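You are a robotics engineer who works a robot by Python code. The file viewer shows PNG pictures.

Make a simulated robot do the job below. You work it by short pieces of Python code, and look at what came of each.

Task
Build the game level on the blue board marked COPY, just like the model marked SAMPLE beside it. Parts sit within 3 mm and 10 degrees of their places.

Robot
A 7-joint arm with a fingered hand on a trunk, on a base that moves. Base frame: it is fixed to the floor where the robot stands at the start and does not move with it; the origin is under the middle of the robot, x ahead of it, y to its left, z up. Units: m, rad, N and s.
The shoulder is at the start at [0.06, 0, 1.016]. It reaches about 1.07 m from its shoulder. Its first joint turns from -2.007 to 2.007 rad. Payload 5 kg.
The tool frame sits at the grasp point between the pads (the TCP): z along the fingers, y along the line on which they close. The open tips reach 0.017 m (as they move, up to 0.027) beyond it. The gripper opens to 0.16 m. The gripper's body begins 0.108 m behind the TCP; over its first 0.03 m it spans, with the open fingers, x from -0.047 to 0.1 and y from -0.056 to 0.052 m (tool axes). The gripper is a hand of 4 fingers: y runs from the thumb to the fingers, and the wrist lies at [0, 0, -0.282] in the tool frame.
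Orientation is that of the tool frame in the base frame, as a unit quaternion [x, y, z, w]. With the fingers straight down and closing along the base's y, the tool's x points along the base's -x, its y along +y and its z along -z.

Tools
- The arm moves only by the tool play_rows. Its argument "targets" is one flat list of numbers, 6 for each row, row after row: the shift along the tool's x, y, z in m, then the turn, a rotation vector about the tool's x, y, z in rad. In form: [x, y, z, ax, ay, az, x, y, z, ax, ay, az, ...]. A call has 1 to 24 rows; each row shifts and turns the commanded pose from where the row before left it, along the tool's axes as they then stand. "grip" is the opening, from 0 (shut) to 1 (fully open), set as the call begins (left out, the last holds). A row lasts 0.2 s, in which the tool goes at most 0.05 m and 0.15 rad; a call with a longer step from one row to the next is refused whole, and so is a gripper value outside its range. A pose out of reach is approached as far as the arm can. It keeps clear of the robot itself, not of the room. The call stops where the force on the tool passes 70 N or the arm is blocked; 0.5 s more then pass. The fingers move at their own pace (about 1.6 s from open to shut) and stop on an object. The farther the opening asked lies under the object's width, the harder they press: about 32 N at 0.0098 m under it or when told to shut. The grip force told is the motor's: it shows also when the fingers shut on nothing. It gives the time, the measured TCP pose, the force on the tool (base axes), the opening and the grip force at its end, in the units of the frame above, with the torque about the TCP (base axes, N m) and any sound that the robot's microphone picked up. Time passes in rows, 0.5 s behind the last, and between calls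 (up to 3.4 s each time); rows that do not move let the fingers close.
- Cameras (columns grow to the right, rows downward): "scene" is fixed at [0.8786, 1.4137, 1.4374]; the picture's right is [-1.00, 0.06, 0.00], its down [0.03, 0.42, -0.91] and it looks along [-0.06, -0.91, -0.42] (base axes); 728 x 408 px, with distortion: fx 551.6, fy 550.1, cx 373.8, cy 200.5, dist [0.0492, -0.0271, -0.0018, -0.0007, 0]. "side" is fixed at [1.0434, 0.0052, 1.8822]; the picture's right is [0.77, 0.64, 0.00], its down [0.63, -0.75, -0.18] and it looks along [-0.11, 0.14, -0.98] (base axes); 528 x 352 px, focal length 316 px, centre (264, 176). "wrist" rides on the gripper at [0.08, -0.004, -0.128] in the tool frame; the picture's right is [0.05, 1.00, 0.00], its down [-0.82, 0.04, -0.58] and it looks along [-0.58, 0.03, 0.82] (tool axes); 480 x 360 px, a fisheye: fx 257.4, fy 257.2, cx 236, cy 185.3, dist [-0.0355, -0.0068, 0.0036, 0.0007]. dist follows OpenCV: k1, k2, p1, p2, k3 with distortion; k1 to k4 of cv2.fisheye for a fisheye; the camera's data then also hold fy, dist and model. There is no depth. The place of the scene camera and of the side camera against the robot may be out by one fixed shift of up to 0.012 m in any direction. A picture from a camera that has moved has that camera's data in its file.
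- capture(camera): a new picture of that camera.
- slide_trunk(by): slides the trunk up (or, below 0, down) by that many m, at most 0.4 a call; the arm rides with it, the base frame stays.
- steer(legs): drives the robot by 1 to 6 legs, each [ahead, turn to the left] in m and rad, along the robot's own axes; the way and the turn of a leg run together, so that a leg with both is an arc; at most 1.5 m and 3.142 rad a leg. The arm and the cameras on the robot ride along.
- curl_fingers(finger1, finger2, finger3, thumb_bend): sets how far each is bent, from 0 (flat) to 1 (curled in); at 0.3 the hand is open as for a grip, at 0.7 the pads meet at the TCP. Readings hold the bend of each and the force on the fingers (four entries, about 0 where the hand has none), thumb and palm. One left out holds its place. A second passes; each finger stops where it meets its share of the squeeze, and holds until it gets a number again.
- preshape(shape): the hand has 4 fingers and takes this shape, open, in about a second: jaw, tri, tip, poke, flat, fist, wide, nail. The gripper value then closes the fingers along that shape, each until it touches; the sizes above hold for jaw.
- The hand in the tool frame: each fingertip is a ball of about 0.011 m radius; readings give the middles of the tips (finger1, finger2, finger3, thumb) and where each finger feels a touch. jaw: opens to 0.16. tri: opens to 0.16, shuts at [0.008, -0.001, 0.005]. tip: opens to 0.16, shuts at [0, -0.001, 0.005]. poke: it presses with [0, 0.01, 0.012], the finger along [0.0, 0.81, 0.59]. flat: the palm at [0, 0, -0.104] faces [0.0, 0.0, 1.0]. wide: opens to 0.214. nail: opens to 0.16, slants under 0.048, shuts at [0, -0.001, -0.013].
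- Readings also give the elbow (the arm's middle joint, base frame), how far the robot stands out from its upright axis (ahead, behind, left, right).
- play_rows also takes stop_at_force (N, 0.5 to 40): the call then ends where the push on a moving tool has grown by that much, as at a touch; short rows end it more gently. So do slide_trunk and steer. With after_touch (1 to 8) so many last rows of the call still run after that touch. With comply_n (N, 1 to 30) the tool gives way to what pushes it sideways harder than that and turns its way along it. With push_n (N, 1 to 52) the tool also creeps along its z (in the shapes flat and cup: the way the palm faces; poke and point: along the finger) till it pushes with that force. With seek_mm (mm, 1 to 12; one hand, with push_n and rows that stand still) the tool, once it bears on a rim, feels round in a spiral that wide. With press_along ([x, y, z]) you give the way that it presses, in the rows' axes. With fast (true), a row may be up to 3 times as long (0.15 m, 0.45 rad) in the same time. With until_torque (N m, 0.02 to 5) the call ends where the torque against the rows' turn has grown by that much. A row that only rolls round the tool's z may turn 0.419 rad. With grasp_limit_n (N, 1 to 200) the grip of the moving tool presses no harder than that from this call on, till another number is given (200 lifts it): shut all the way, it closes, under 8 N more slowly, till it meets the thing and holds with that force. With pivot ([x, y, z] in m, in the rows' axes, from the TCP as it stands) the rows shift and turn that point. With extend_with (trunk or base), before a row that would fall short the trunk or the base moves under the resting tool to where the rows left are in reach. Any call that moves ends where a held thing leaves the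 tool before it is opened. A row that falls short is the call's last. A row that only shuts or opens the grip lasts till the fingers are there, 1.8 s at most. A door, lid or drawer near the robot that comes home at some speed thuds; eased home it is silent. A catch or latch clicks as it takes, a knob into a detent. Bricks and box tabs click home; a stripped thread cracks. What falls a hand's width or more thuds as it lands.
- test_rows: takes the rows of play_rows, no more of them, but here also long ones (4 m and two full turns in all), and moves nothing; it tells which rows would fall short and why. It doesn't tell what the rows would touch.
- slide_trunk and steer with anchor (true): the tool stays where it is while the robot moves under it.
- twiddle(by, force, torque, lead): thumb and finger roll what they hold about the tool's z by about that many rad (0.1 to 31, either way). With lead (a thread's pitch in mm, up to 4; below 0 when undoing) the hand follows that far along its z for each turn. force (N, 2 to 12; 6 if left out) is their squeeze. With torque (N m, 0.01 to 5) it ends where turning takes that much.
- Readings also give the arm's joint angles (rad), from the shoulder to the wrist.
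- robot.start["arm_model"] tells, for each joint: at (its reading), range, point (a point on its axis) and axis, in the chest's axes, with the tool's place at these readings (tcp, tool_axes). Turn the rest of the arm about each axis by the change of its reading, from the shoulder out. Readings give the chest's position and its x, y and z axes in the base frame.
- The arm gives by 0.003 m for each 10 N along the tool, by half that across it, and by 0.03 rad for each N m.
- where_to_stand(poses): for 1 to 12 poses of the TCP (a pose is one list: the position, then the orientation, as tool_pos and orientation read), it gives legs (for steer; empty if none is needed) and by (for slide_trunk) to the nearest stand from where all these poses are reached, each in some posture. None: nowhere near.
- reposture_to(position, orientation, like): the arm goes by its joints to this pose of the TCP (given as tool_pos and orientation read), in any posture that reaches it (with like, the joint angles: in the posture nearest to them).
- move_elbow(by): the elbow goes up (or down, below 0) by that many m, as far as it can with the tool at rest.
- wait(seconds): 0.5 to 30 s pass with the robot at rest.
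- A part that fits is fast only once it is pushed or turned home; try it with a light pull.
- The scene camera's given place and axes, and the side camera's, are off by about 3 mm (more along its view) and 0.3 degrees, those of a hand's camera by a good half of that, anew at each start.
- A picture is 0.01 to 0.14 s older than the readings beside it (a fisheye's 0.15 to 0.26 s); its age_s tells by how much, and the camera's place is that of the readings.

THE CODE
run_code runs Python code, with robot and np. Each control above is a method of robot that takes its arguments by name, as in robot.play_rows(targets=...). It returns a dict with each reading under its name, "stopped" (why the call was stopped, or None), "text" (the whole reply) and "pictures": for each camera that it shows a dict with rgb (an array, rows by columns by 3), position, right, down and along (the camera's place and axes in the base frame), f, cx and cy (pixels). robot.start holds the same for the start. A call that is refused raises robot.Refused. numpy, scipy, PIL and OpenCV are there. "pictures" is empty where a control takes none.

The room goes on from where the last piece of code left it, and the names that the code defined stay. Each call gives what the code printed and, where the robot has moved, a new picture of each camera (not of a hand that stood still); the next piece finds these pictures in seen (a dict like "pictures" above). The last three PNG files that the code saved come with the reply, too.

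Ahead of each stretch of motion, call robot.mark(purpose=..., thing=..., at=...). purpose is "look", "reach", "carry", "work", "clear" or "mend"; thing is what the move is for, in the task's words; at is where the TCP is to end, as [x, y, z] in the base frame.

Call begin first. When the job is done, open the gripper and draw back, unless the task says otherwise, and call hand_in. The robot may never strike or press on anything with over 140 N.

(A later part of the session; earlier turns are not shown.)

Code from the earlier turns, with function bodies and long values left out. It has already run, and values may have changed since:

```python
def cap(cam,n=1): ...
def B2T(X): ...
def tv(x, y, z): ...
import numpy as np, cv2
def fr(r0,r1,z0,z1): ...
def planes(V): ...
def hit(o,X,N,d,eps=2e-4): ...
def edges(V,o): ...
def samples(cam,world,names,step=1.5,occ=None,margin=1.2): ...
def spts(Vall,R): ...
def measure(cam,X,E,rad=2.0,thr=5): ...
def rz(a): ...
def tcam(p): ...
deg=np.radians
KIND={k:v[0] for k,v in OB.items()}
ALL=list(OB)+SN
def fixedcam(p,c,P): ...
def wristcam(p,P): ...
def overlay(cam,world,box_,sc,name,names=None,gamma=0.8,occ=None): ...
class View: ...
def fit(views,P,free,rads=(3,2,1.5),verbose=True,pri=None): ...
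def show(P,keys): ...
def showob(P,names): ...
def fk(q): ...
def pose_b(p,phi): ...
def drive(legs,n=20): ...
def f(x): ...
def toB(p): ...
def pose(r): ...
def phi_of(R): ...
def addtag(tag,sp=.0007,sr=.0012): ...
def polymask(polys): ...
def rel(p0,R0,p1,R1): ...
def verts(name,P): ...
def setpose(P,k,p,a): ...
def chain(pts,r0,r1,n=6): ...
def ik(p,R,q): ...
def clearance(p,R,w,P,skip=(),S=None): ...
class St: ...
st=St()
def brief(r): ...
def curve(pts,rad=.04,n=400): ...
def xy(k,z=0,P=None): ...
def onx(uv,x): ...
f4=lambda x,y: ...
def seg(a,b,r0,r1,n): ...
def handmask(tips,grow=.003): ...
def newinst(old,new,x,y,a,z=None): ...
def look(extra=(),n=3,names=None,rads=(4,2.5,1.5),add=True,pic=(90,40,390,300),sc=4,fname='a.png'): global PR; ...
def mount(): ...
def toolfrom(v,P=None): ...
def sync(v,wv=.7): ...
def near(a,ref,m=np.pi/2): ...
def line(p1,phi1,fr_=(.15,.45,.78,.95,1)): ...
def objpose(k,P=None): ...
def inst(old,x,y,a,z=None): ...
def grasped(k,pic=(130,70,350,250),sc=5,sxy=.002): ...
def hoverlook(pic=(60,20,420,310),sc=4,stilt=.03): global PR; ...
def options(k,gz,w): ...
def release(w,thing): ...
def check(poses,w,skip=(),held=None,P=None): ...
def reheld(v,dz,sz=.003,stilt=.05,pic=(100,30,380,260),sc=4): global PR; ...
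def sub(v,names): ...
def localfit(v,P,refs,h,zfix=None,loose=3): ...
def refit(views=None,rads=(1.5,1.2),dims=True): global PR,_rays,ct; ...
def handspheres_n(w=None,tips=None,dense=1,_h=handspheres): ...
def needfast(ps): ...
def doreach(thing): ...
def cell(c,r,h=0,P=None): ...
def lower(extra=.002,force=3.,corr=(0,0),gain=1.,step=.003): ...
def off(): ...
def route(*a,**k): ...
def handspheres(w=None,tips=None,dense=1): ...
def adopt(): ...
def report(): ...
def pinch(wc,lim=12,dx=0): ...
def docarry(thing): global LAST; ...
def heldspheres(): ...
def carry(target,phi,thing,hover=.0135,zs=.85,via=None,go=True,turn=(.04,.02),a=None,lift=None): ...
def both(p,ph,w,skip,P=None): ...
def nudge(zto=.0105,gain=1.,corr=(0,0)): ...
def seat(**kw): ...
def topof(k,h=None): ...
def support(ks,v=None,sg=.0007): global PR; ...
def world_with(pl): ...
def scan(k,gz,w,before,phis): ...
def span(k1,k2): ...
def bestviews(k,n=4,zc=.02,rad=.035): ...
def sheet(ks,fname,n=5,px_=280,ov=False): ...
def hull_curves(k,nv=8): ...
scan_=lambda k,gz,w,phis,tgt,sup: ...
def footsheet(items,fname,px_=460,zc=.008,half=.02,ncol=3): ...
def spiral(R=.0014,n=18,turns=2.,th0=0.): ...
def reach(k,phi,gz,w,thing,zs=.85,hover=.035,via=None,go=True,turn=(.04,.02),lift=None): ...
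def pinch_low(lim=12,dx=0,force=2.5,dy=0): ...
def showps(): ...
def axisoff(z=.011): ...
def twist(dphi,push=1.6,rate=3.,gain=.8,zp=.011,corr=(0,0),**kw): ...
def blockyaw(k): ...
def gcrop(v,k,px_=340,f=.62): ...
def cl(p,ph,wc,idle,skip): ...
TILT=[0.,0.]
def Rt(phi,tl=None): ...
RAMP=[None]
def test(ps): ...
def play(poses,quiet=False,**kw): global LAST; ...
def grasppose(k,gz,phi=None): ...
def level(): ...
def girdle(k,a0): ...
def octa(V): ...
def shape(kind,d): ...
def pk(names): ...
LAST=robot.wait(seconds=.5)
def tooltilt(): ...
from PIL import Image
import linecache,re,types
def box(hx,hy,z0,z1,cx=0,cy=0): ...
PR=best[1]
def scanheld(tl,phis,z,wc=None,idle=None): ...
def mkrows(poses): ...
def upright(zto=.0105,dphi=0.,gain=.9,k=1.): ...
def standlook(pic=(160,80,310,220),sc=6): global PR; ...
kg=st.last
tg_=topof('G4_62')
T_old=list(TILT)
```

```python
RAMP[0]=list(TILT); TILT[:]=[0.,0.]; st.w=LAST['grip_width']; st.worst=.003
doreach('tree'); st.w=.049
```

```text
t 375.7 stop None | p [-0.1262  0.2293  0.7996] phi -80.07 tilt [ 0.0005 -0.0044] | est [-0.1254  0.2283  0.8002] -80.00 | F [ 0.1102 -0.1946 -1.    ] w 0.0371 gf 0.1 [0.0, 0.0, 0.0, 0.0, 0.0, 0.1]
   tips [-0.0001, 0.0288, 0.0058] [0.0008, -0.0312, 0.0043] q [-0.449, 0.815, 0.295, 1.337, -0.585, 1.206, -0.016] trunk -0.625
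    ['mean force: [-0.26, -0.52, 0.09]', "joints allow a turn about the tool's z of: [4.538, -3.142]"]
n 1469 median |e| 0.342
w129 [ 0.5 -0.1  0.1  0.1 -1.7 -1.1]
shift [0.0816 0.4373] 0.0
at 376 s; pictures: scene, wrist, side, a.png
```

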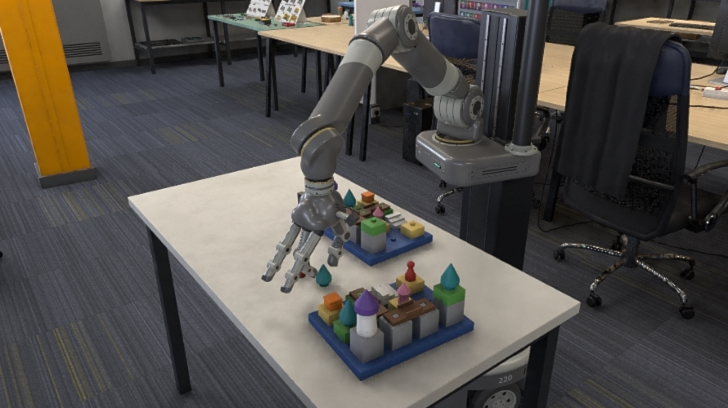

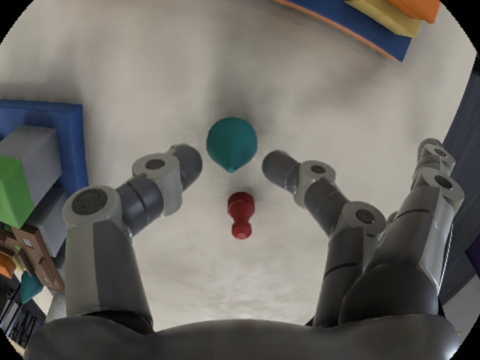

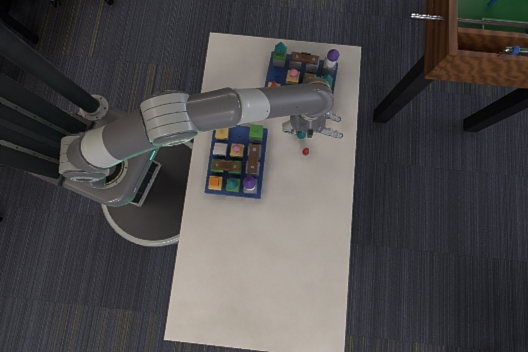

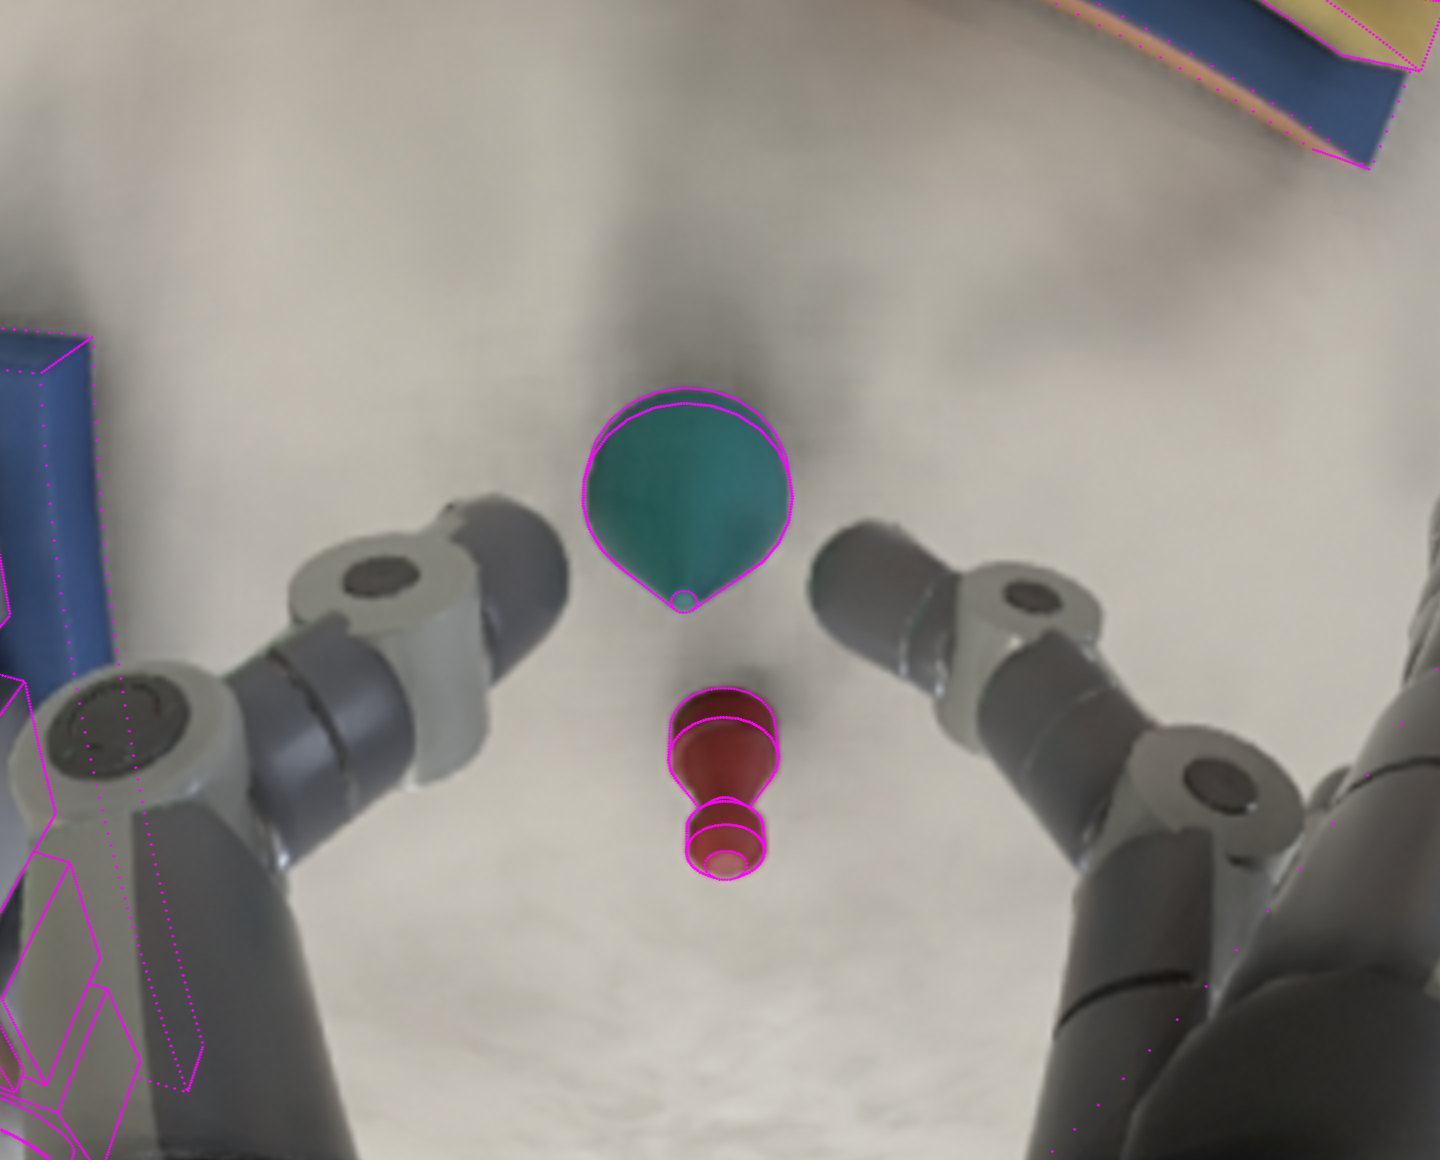

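```python
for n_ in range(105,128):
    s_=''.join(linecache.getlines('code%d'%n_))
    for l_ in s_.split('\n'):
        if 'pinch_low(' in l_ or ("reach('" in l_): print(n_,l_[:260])
Wp=cap('wrist',12); x_=np.clip(Wp['rgb'],0,255).astype('float32')[108:180,196:268]
x_=(x_-x_.min())/(np.percentile(x_[20:50,20:50,1],99)*1.1-x_.min())
Image.fromarray((np.clip(x_,0,1)*255).astype('uint8')).resize((864,864),Image.BICUBIC).save('b.png')
```

```text
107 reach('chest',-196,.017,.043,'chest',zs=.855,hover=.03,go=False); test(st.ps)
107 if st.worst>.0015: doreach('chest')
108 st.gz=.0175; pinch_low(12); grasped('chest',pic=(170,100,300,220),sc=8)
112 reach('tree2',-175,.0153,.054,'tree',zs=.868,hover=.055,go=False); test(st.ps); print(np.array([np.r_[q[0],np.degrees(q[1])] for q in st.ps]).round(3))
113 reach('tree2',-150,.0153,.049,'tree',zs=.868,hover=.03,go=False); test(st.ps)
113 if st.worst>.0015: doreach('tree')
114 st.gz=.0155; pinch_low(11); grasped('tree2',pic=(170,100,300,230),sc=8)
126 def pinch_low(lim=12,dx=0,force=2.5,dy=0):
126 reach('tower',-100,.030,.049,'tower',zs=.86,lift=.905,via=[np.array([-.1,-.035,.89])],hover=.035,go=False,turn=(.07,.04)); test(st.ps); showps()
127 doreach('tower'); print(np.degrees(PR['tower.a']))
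at 376 s; pictures: b.png
```

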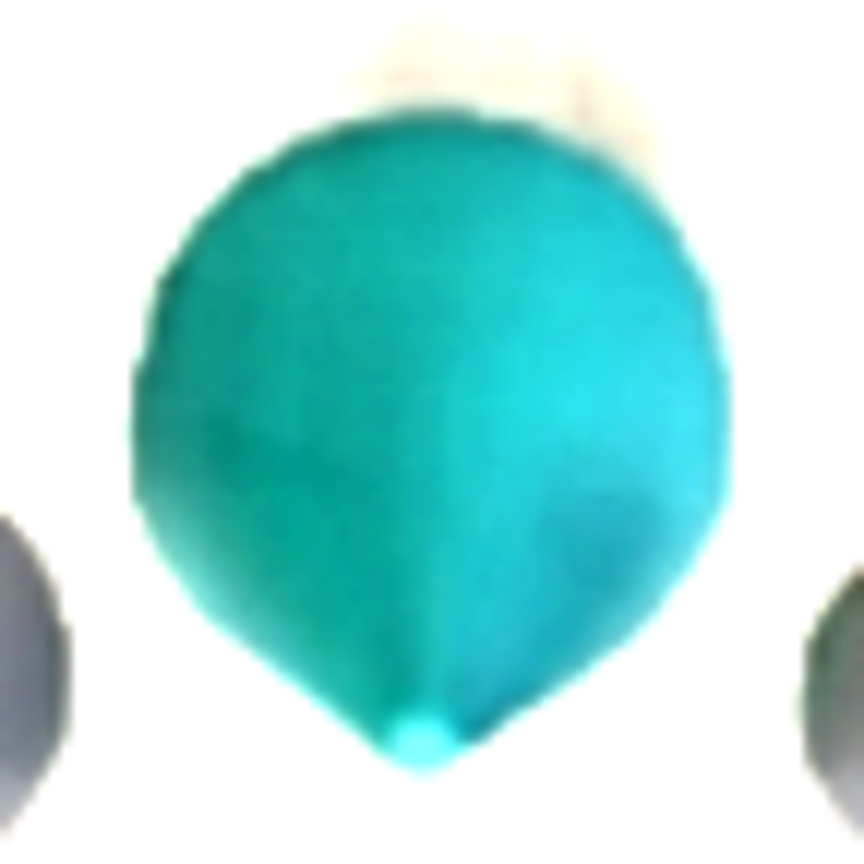

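```python
def pinch_low(lim=12,dx=0,force=2.5,dy=0,w=None):
    g,ph=grasppose(st.k,st.gz,st.gphi if KIND[st.k] in('tree','pink','red','roof','tower') else near(PR[st.k+'.a'],st.phi))
    cy=(LAST['fingertips'][1][1]+LAST['fingertips'][3][1])/2; g=g+Rt(ph)@[dx,dy-(cy+.001)/2,0]
    ps=line(g,ph); check(ps,st.w,skip=(st.k,)); r=play(ps,**({'stop_at_force':force} if force else {}),**({'w':w} if w else {}))
    if r['stopped']: print('STOPPED, not pinched'); return False
    r=play([(st.p,st.phi)],w=0,grasp_limit_n=lim); print('idle',r['fingertips'][0]); return True
st.gz=.0155
if pinch_low(11,w=.049): grasped('tree1',pic=(170,100,300,230),sc=8)
```

```text
5 rows; clear mm: 52 47 43 41 41
t 377.6 stop None | p [-0.1249  0.2281  0.7702] phi -80.07 tilt [ 0.0022 -0.0034] | est [-0.1251  0.2284  0.7705] -80.00 | F [-0.6353  0.6681  0.1   ] w 0.0499 gf 0.1 [0.0, 0.0, 0.0, 0.0, 0.0, 0.0]
   tips [0.0002, 0.0347, 0.0061] [0.0, -0.036, 0.0035] q [-0.452, 0.853, 0.288, 1.349, -0.578, 1.147, 0.012] trunk -0.625
    ["joints allow a turn about the tool's z of: [4.363, -3.142]"]
t 379.1 stop None | p [-0.125   0.2284  0.77  ] phi -80.07 tilt [ 0.0022 -0.0034] | est [-0.1251  0.2284  0.7705] -80.00 | F [ 0.1646 -0.4721  0.    ] w 0.0316 gf 10.7 [0.0, 9.5, 0.1, 0.0, 9.5, 0.1]
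   tips [0.0003, 0.024, 0.0058] [-0.0002, -0.0289, 0.003] q [-0.452, 0.855, 0.288, 1.347, -0.578, 1.147, 0.01] trunk -0.625
    ['mean force: [-0.09, 0.29, 0.13]', 'touch: [-, [0.0002, 0.0172, 0.0059], -, [0.0006, -0.0184, 0.0047]]', "joints allow a turn about the tool's z of: [4.363, -3.142]"]
idle [0.0294, 0.1139, -0.006]
n 1148 median |e| 0.338
w130 [ 0.5 -1.  -0.7  1.4  0.7 -1.5]
moved by pinch [ 0.3501 -0.4735] 0.0 deg in tool [-0.4515 -1.1634 20.5809] da 80.0
at 379 s; pictures: scene, wrist, side, a.png
```

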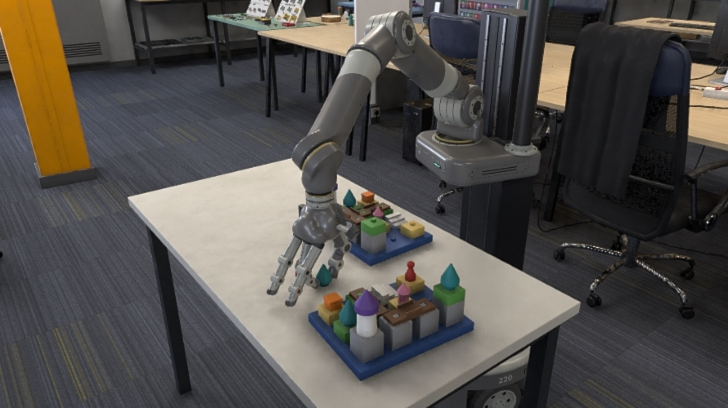

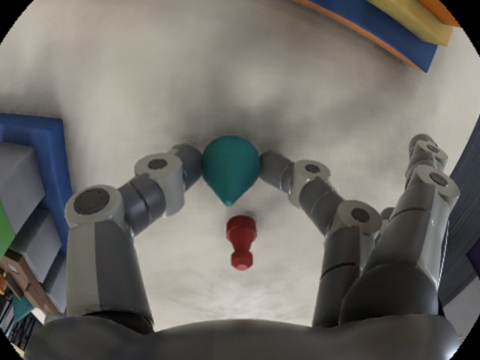

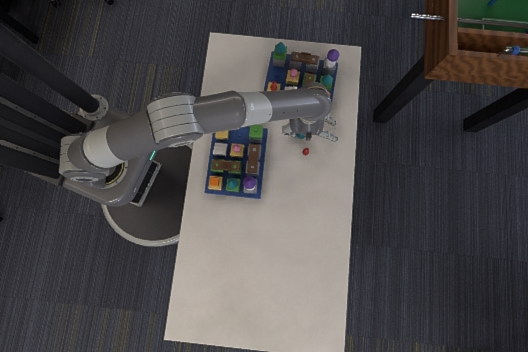

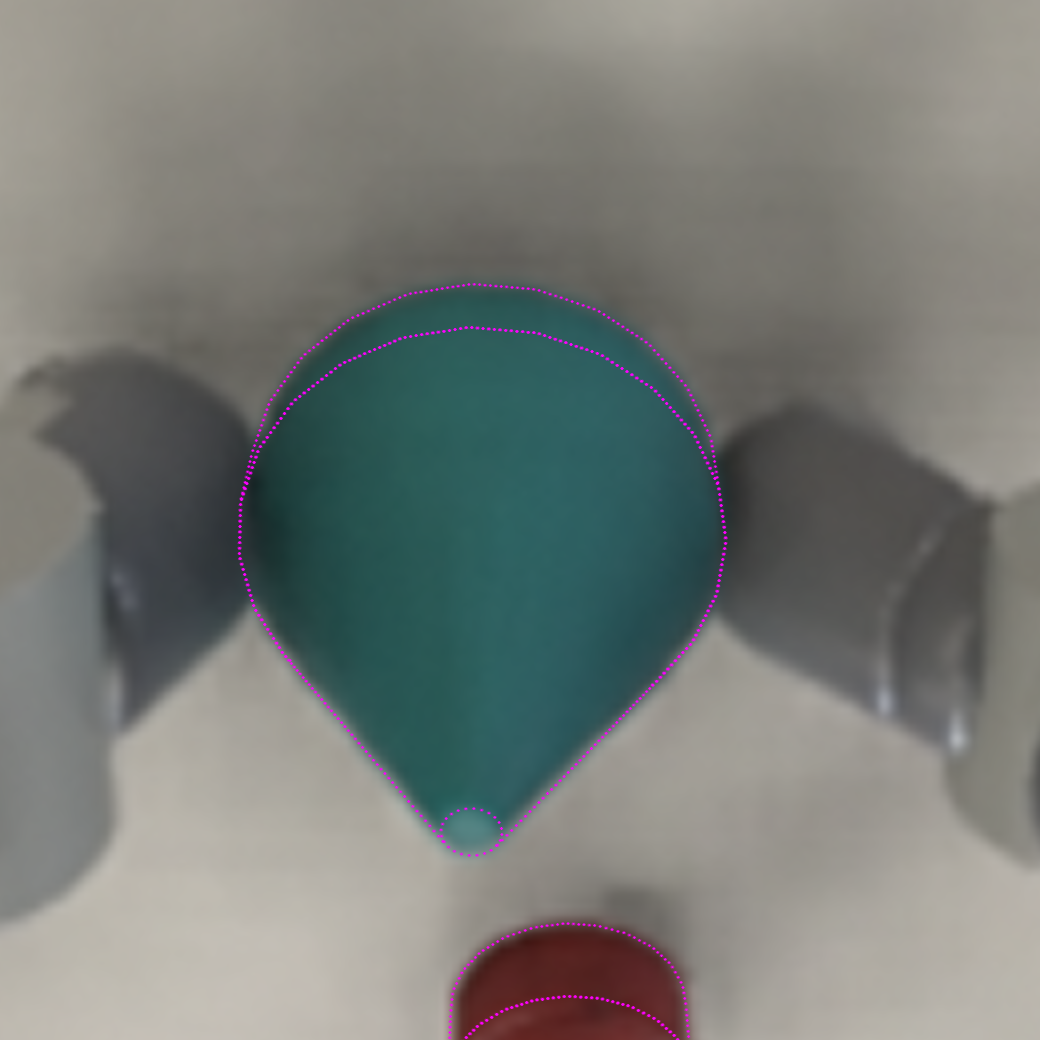

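```python
carry(topof('G4_62'),-80,'tree',zs=.89,lift=.87,hover=.0135,go=False); showps()
if st.worst>.0015: docarry('tree')
```

```text
13 rows; clear mm: 37 40 42 53 71 46 29 25 24 14 6:G4_62 6:G4_62 6:G4_62
phi -80.0 a -0.038614350809749516
at the seat:   -80: 9 G4_62 / 5 G4_62
[[ -0.125   0.228   0.78  -79.961]
 [ -0.125   0.228   0.797 -79.961]
 [ -0.125   0.228   0.82  -79.962]
 [ -0.125   0.225   0.851 -79.967]
 [ -0.12    0.198   0.875 -79.975]
 [ -0.113   0.16    0.883 -79.984]
 [ -0.106   0.126   0.89  -79.992]
 [ -0.101   0.098   0.895 -79.998]
 [ -0.097   0.077   0.894 -80.   ]
 [ -0.095   0.067   0.884 -80.   ]
 [ -0.095   0.065   0.877 -80.   ]
 [ -0.095   0.065   0.877 -80.   ]
 [ -0.095   0.065   0.877 -80.   ]]
t 381.8 stop None | p [-0.0957  0.0654  0.8789] phi -80.07 tilt [ 0.0022 -0.0034] | est [-0.0953  0.0654  0.8775] -80.00 | F [-0.0286 -0.2218 -0.1   ] w 0.031 gf 10.8 [0.0, 9.7, 0.0, 0.0, 9.7, 0.1]
   tips [0.0002, 0.0247, 0.0063] [-0.0002, -0.0289, 0.003] q [-0.361, 0.342, 0.38, 1.911, -0.45, 1.073, 0.059] trunk -0.625
    ['mean force: [0.26, -0.03, -0.13]', 'touch: [-, [0.0004, 0.0168, 0.0057], -, [-0.0004, -0.0187, 0.0042]]', "joints allow a turn about the tool's z of: [3.142, -3.491]"]
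idle [0.03, 0.0935, 0.0046]
n 2252 median |e| 0.278
n 122 median |e| 0.217
w131 [-0.5 -0.4 -1.   1.1  0.2  1.1] held - predicted [-0.14  0.39 -0.09] da 0.0 tilt deg [0.1 0.3]
held - target [-1.06 -1.3  14.54] yaw 0.1
at 382 s; pictures: scene, wrist, side, a.png
```

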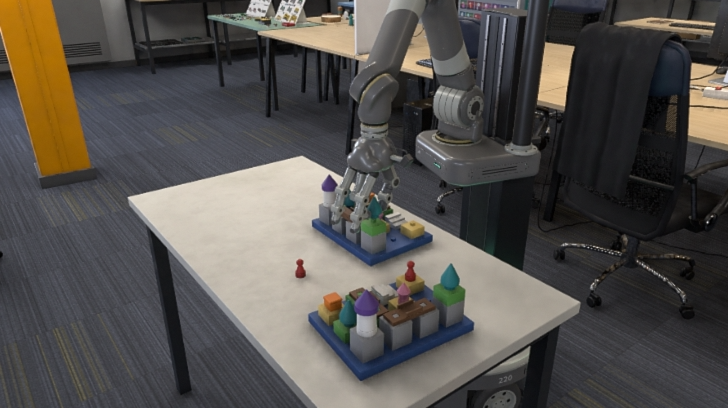

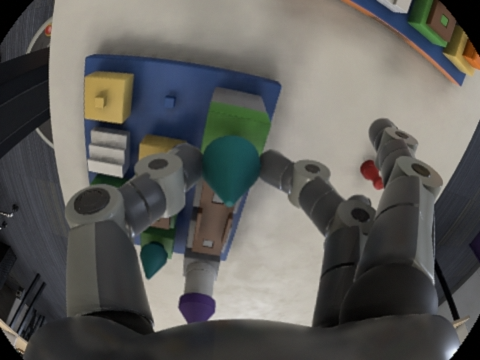

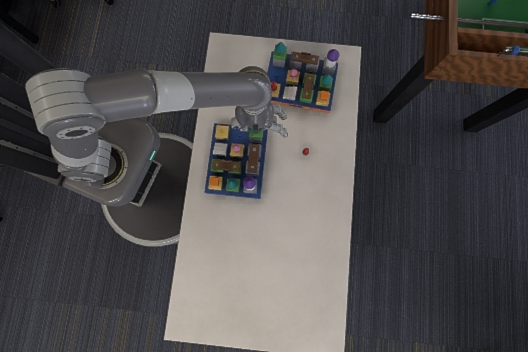

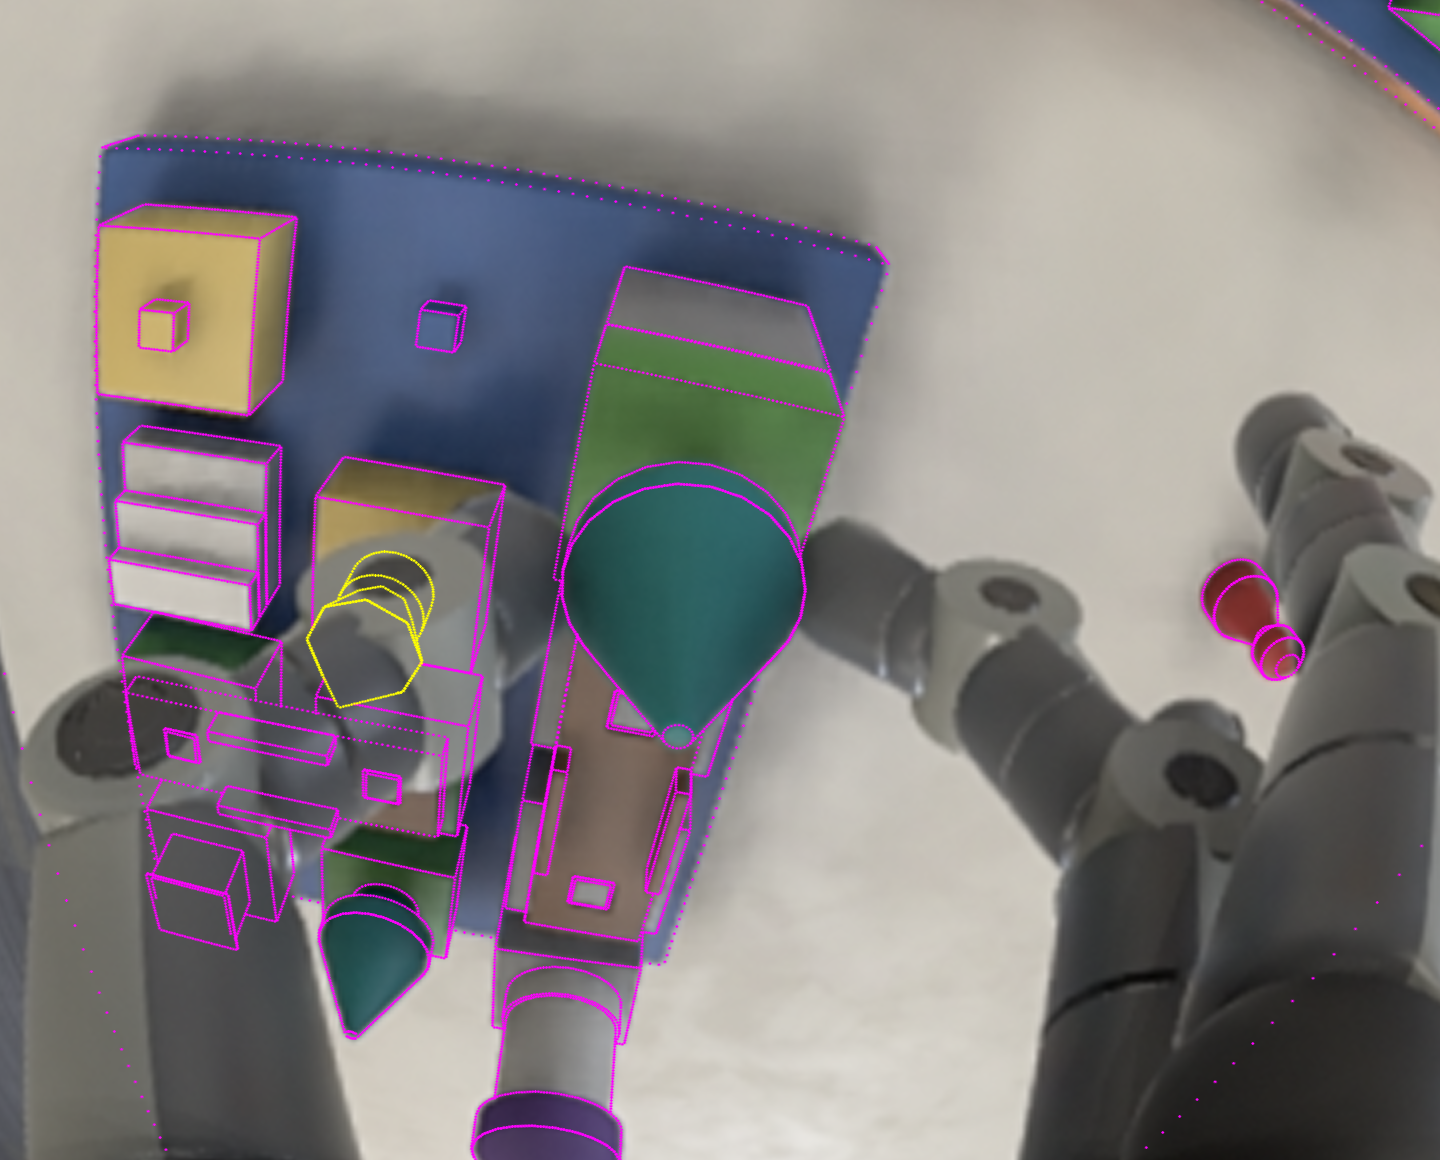

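```python
support(['G4_62']); tt_=topof('G4_62'); print((tt_-st.target[0])*1000); st.target=(tt_,st.target[1]); adopt(); print(off()*1000)
lower(gain=.85,force=2.,extra=.001)
```

```text
n 121 median |e| 0.241
G4_62 moved [-0.23  0.03  0.  ] yaw 0.0 sd [np.float64(0.11), np.float64(0.09)]
[-0.2334  0.0311  0.    ]
[-0.829  -1.3277 14.5402]
t 383.6 stop stopped in row 4: the force on the tool changed by as much as was asked; the commanded pose now lies on the row's line, as far along as the tool got | p [-0.0954  0.0658  0.8717] phi -80.07 tilt [ 0.0022 -0.0034] | est [-0.0954  0.0658  0.8717] -80.07 | F [ 0.6123  0.5523 -0.3   ] w 0.0295 gf 10.7 [0.1, 8.1, 0.1, 0.1, 8.1, 0.1]
   tips [-0.0006, 0.023, 0.0054] [0.0006, -0.0274, 0.0035] q [-0.361, 0.353, 0.377, 1.915, -0.45, 1.058, 0.065] trunk -0.625
    ['touch: [-, [0.0009, 0.0145, 0.0047], -, [0.0, -0.0209, 0.0033]]', "joints allow a turn about the tool's z of: [3.142, -3.491]", "stopped in row 4: the force on the tool changed by as much as was asked; the commanded pose now lies on the row's line, as far along as the tool got"]
n 2154 median |e| 0.289
n 106 median |e| 0.235
w132 [ 0.   0.6 -1.1  0.2 -0.6  1.1] held - predicted [-0.05 -1.27  0.27] da 0.0 tilt deg [-1.7  0.7]
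held - target [ 0.04 -0.57  8.76] yaw 0.0
at 384 s; pictures: scene, wrist, side, a.png
```

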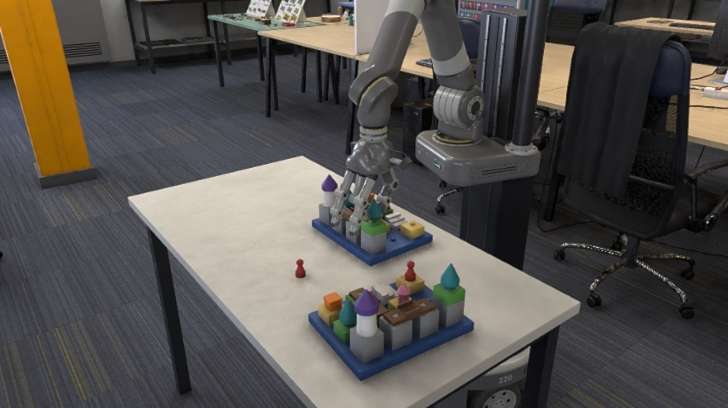

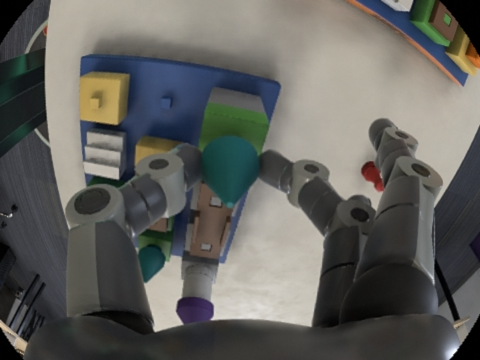

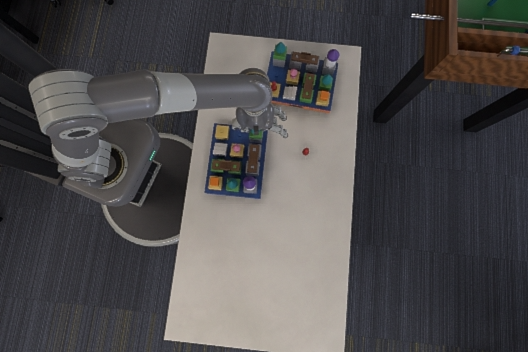

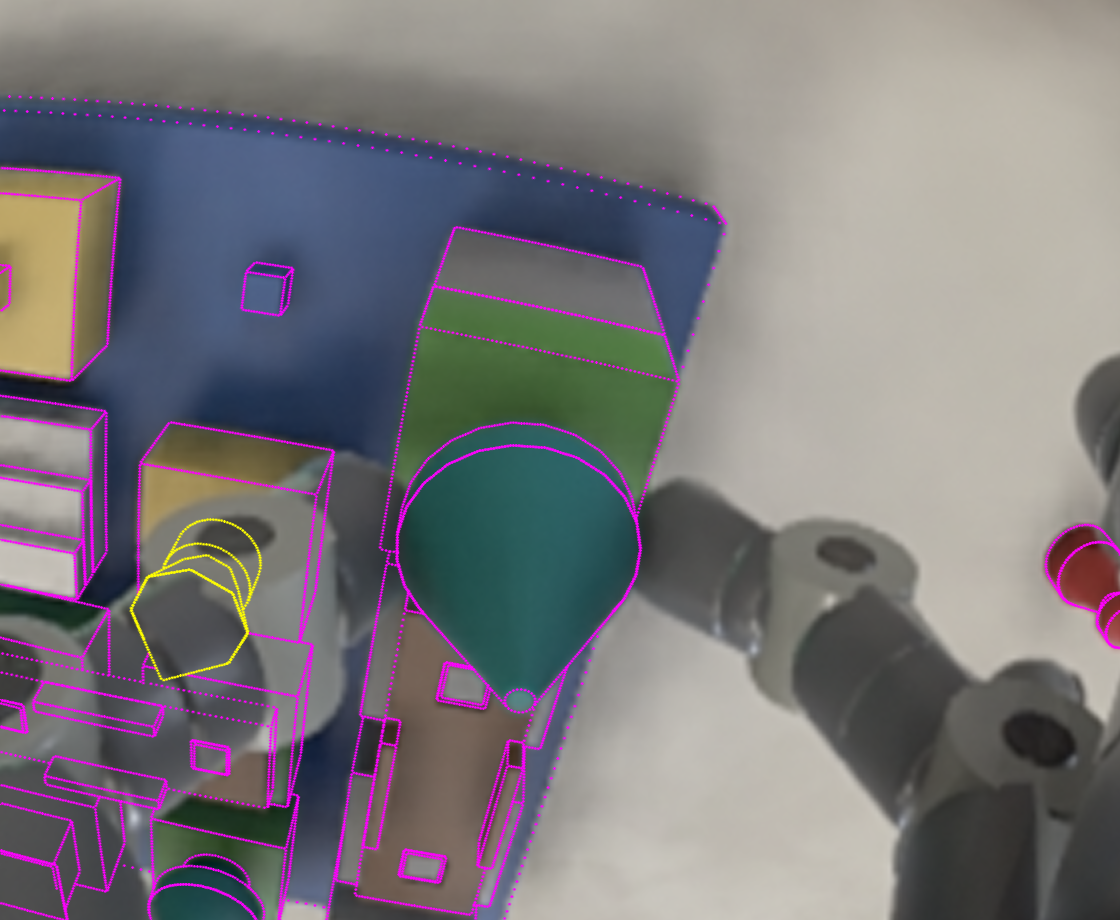

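```python
adopt(); robot.mark(purpose='work',thing='tree',at=toB(st.p-off()))
z_=twist(20,rate=3.4,zp=.008,gain=.7,push=1.3); blockyaw('G4_62'); print(LAST['grip_width'],LAST['fingertips'])
```

```text
t 385.6 phi -60.2 sank 0.8 mm F [-0.26, -0.24, 1.74] [-0.01, -0.03, 0.01] None [None, [-0.0003, 0.0144, 0.0053], None, [-0.0003, -0.0211, 0.0047]] [0.1, 8.8, 0.1, 0.0, 8.8, 0.0]
n 3105 median |e| 0.305
n 107 median |e| 0.187
w133 [ 0.9 -1.1 -0.2 -0.5  1.   1.2] held - predicted [ 0.6  -0.73  0.28] da 0.0 tilt deg [-1.8 -0.2]
held - target [ 0.9  -1.71  8.6 ] yaw 20.0
pinch off [ 0.8772 -1.4629]
G4_62 [ 0.19 -0.12  0.  ] yaw -0.4
0.0289 [[0.03, 0.0935, 0.0046], [-0.0006, 0.023, 0.0054], [-0.0295, 0.0942, 0.0044], [-0.001, -0.0276, 0.0038]]
at 386 s; pictures: scene, wrist, side, a.png
```

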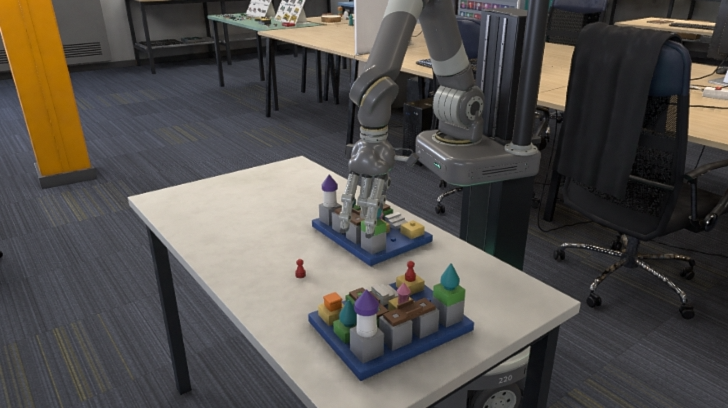

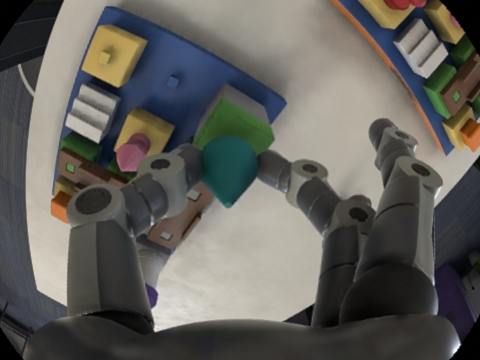

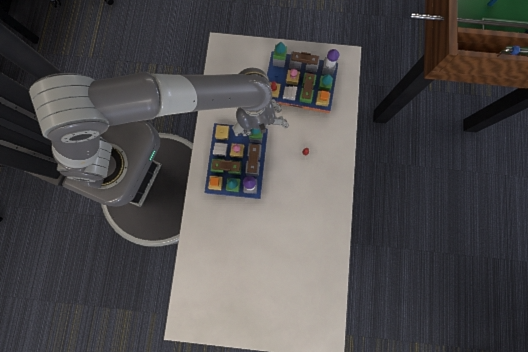

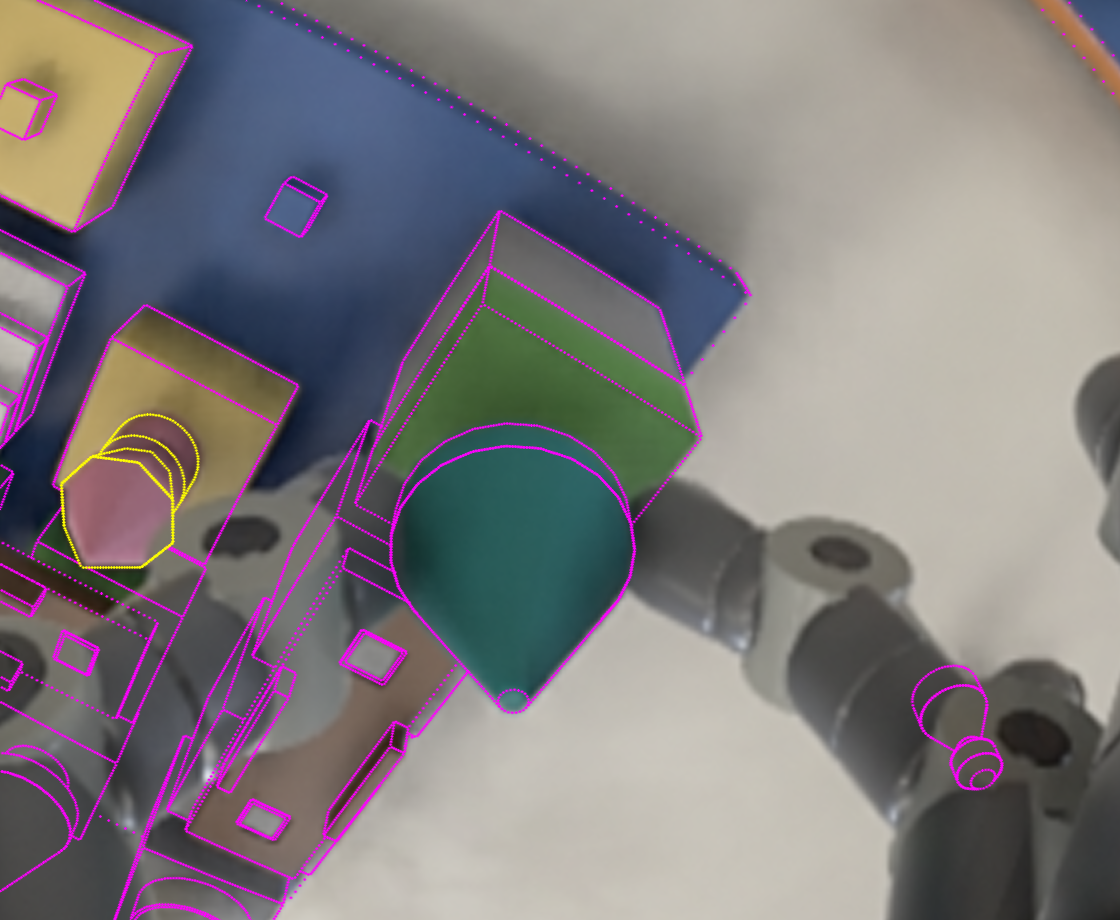

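```python
z_=twist(18,rate=3.,zp=.004,gain=.85,push=1.2); blockyaw('G4_62'); print(LAST['grip_width'],LAST['fingertips'])
```

```text
t 387.8 phi -42.1 sank -0.1 mm F [-0.07, 0.3, 1.33] [0.04, 0.04, -0.01] None [None, [-0.0001, 0.0149, 0.0066], None, [0.0002, -0.0213, 0.0038]] [0.0, 8.7, 0.0, 0.0, 8.4, 0.1]
n 3694 median |e| 0.344
n 106 median |e| 0.146
w134 [ 0.6 -0.5 -0.9 -1.4 -0.5 -0.7] held - predicted [ 0.15 -0.12  0.35] da 0.0 tilt deg [-1.7 -1.3]
held - target [0.46 0.11 8.02] yaw 37.9
pinch off [0.3772 0.2262]
G4_62 [ 0.48 -0.27  0.  ] yaw -0.3
0.029 [[0.03, 0.0935, 0.0046], [-0.0006, 0.023, 0.0054], [-0.0295, 0.0942, 0.0044], [-0.001, -0.0276, 0.0038]]
at 388 s; pictures: scene, wrist, side, a.png
```

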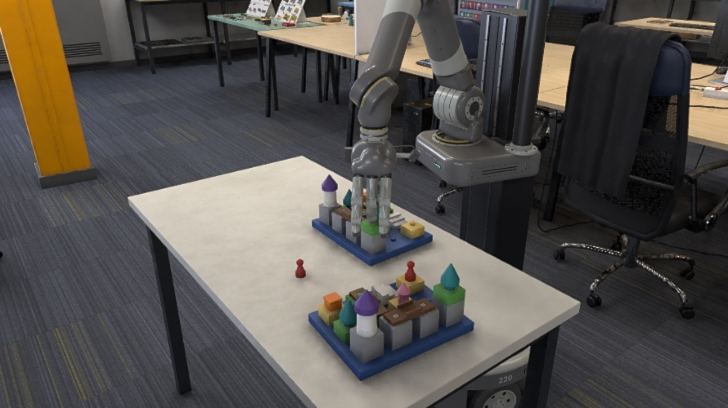

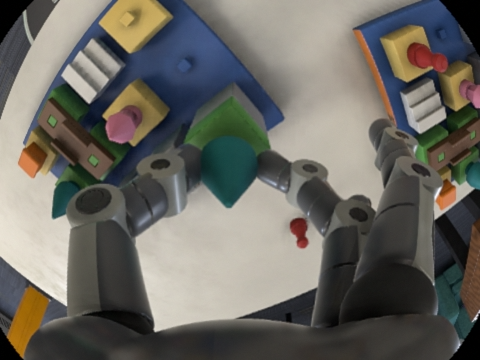

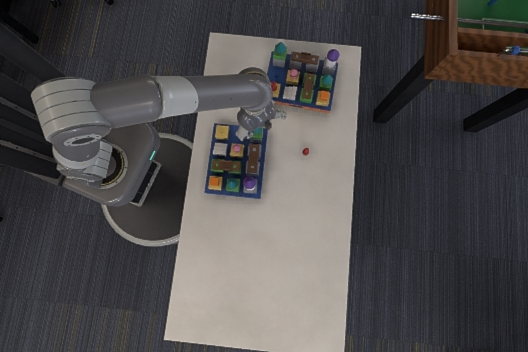

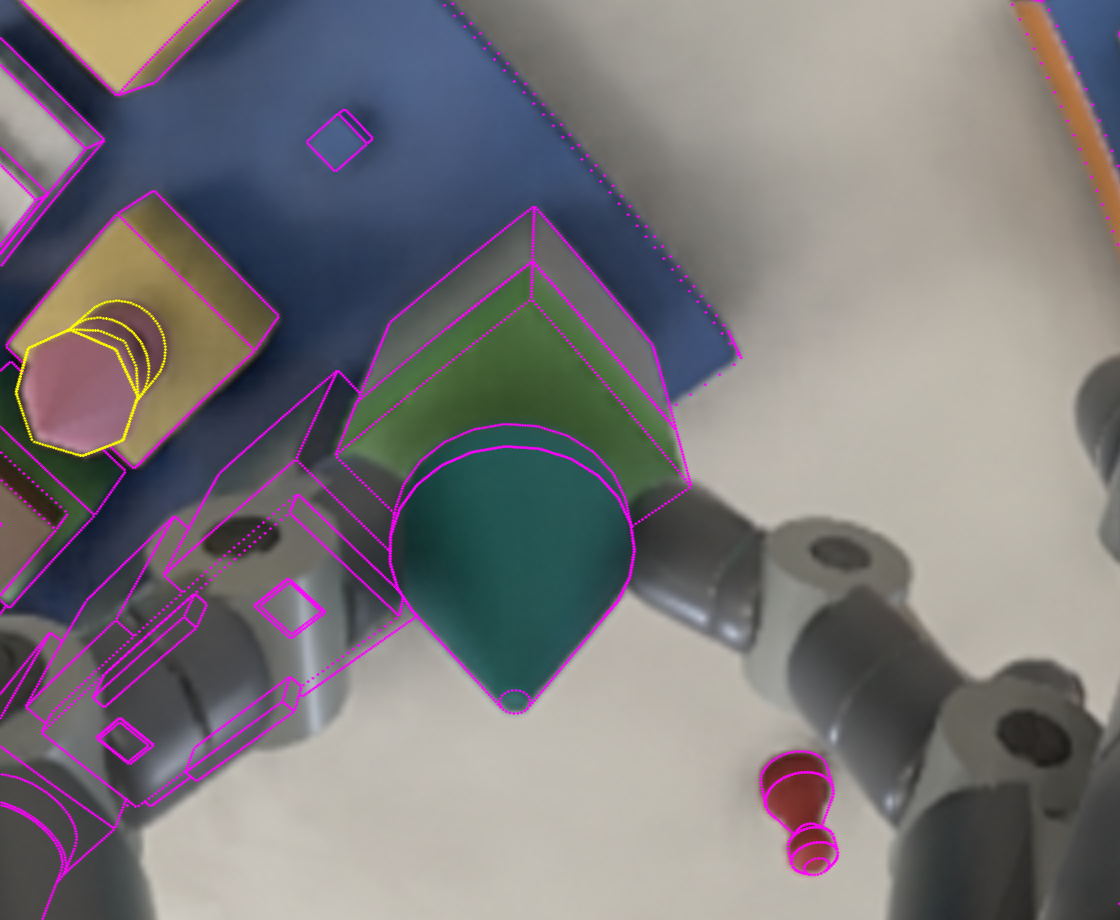

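```python
st.target=(st.target[0]+[.0003,-.00015,0],st.target[1])
z_=twist(18,rate=3.,zp=.004,gain=.7,push=1.2); blockyaw('G4_62'); print(LAST['grip_width'],LAST['fingertips'])
```

```text
t 390.0 phi -24.2 sank 0.2 mm F [-0.36, 0.42, 0.41] [0.03, -0.01, 0.0] None [None, [-0.0004, 0.0147, 0.0065], None, [0.0006, -0.02, 0.0042]] [0.0, 8.8, 0.1, 0.0, 8.7, 0.0]
n 3871 median |e| 0.343
n 109 median |e| 0.098
w135 [ 0.8 -1.2 -0.3  2.7 -1.  -0.4] held - predicted [-0.22 -0.07  0.08] da 0.0 tilt deg [-0.8 -1.7]
held - target [ 0.28 -0.16  7.75] yaw 55.8
pinch off [ 0.1643 -0.1049]
G4_62 [-0.01 -0.31  0.  ] yaw 0.6
0.0291 [[0.03, 0.0935, 0.0046], [-0.0006, 0.023, 0.0054], [-0.0295, 0.0942, 0.0044], [-0.001, -0.0276, 0.0038]]
at 390 s; pictures: scene, wrist, side, a.png
```

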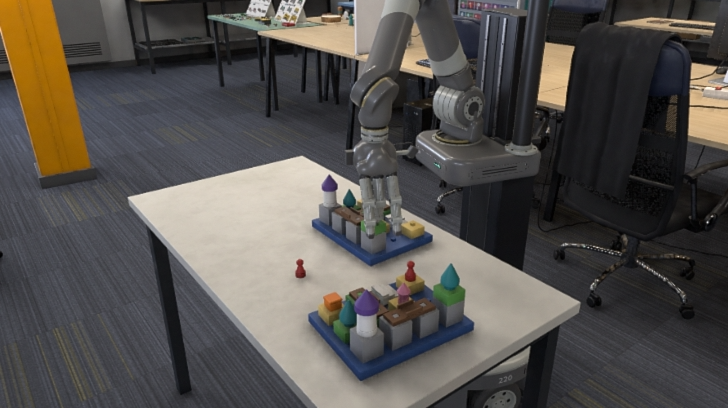

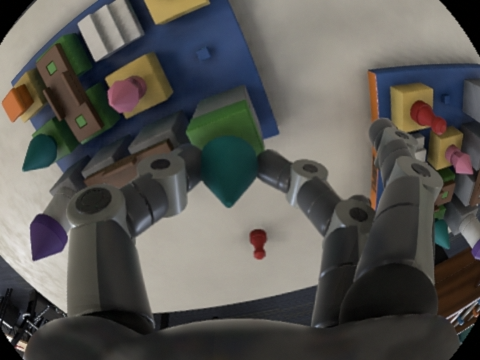

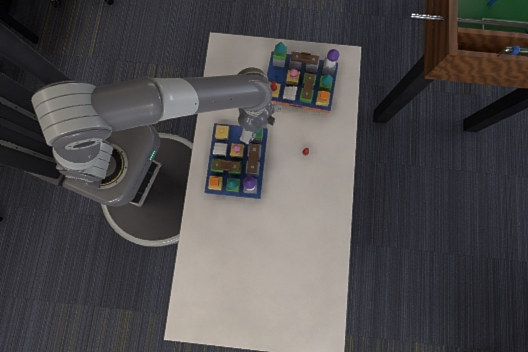

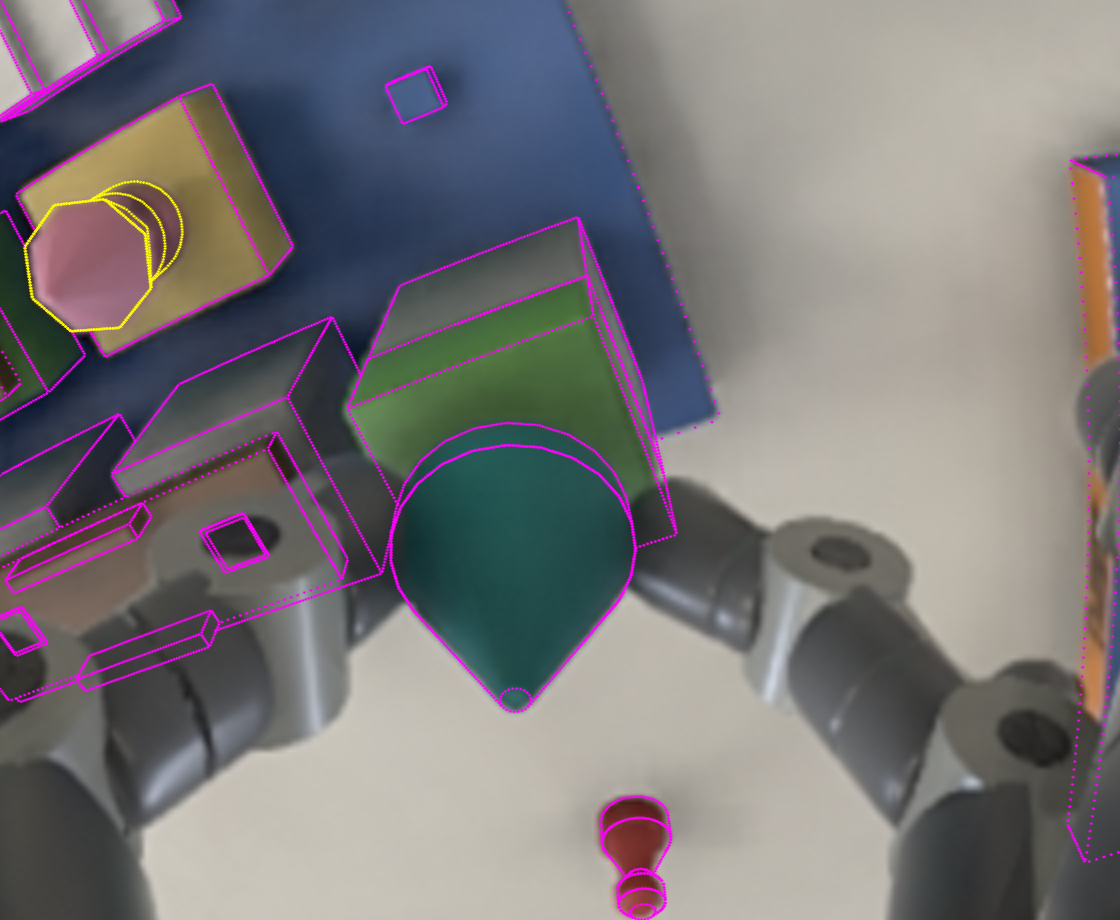

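```python
robot.mark(purpose='carry',thing='tree',at=toB(st.p-off()))
d_=-off(); ps=[(st.p+[0,0,(d_[2]-.0005)*f],st.phi) for f in(.33,.66,1.)]
r=play(ps,stop_at_force=2.); st.v=hoverlook(pic=(100,30,380,260)); blockyaw('G4_62');
```

```text
t 390.9 stop stopped in row 2: the force on the tool changed by as much as was asked; the commanded pose now lies on the row's line, as far along as the tool got | p [-0.0978  0.0666  0.8682] phi -24.16 tilt [ 0.0089 -0.0004] | est [-0.0978  0.0666  0.8682] -24.16 | F [ 0.1116  0.166  -0.2   ] w 0.0291 gf 11.4 [0.0, 8.6, 0.0, 0.1, 8.6, 0.1]
   tips [-0.0006, 0.023, 0.0054] [-0.001, -0.0276, 0.0038] q [-0.227, 0.38, 0.546, 1.918, -0.538, 1.056, -0.831] trunk -0.625
    ['touch: [-, [-0.0003, 0.0149, 0.0049], -, [-0.0001, -0.0202, 0.0046]]', "joints allow a turn about the tool's z of: [5.934, -2.443]", "stopped in row 2: the force on the tool changed by as much as was asked; the commanded pose now lies on the row's line, as far along as the tool got"]
n 3867 median |e| 0.336
n 91 median |e| 0.273
w136 [ 0.3  0.2 -0.8  2.   0.2 -0.8] held - predicted [0.15 1.86 0.61] da 0.0 tilt deg [ 1.1 -1.1]
held - target [-0.06  2.    7.  ] yaw 55.8
G4_62 [-0.05 -0.28  0.  ] yaw -0.6
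at 391 s; pictures: scene, wrist, side, a.png
```

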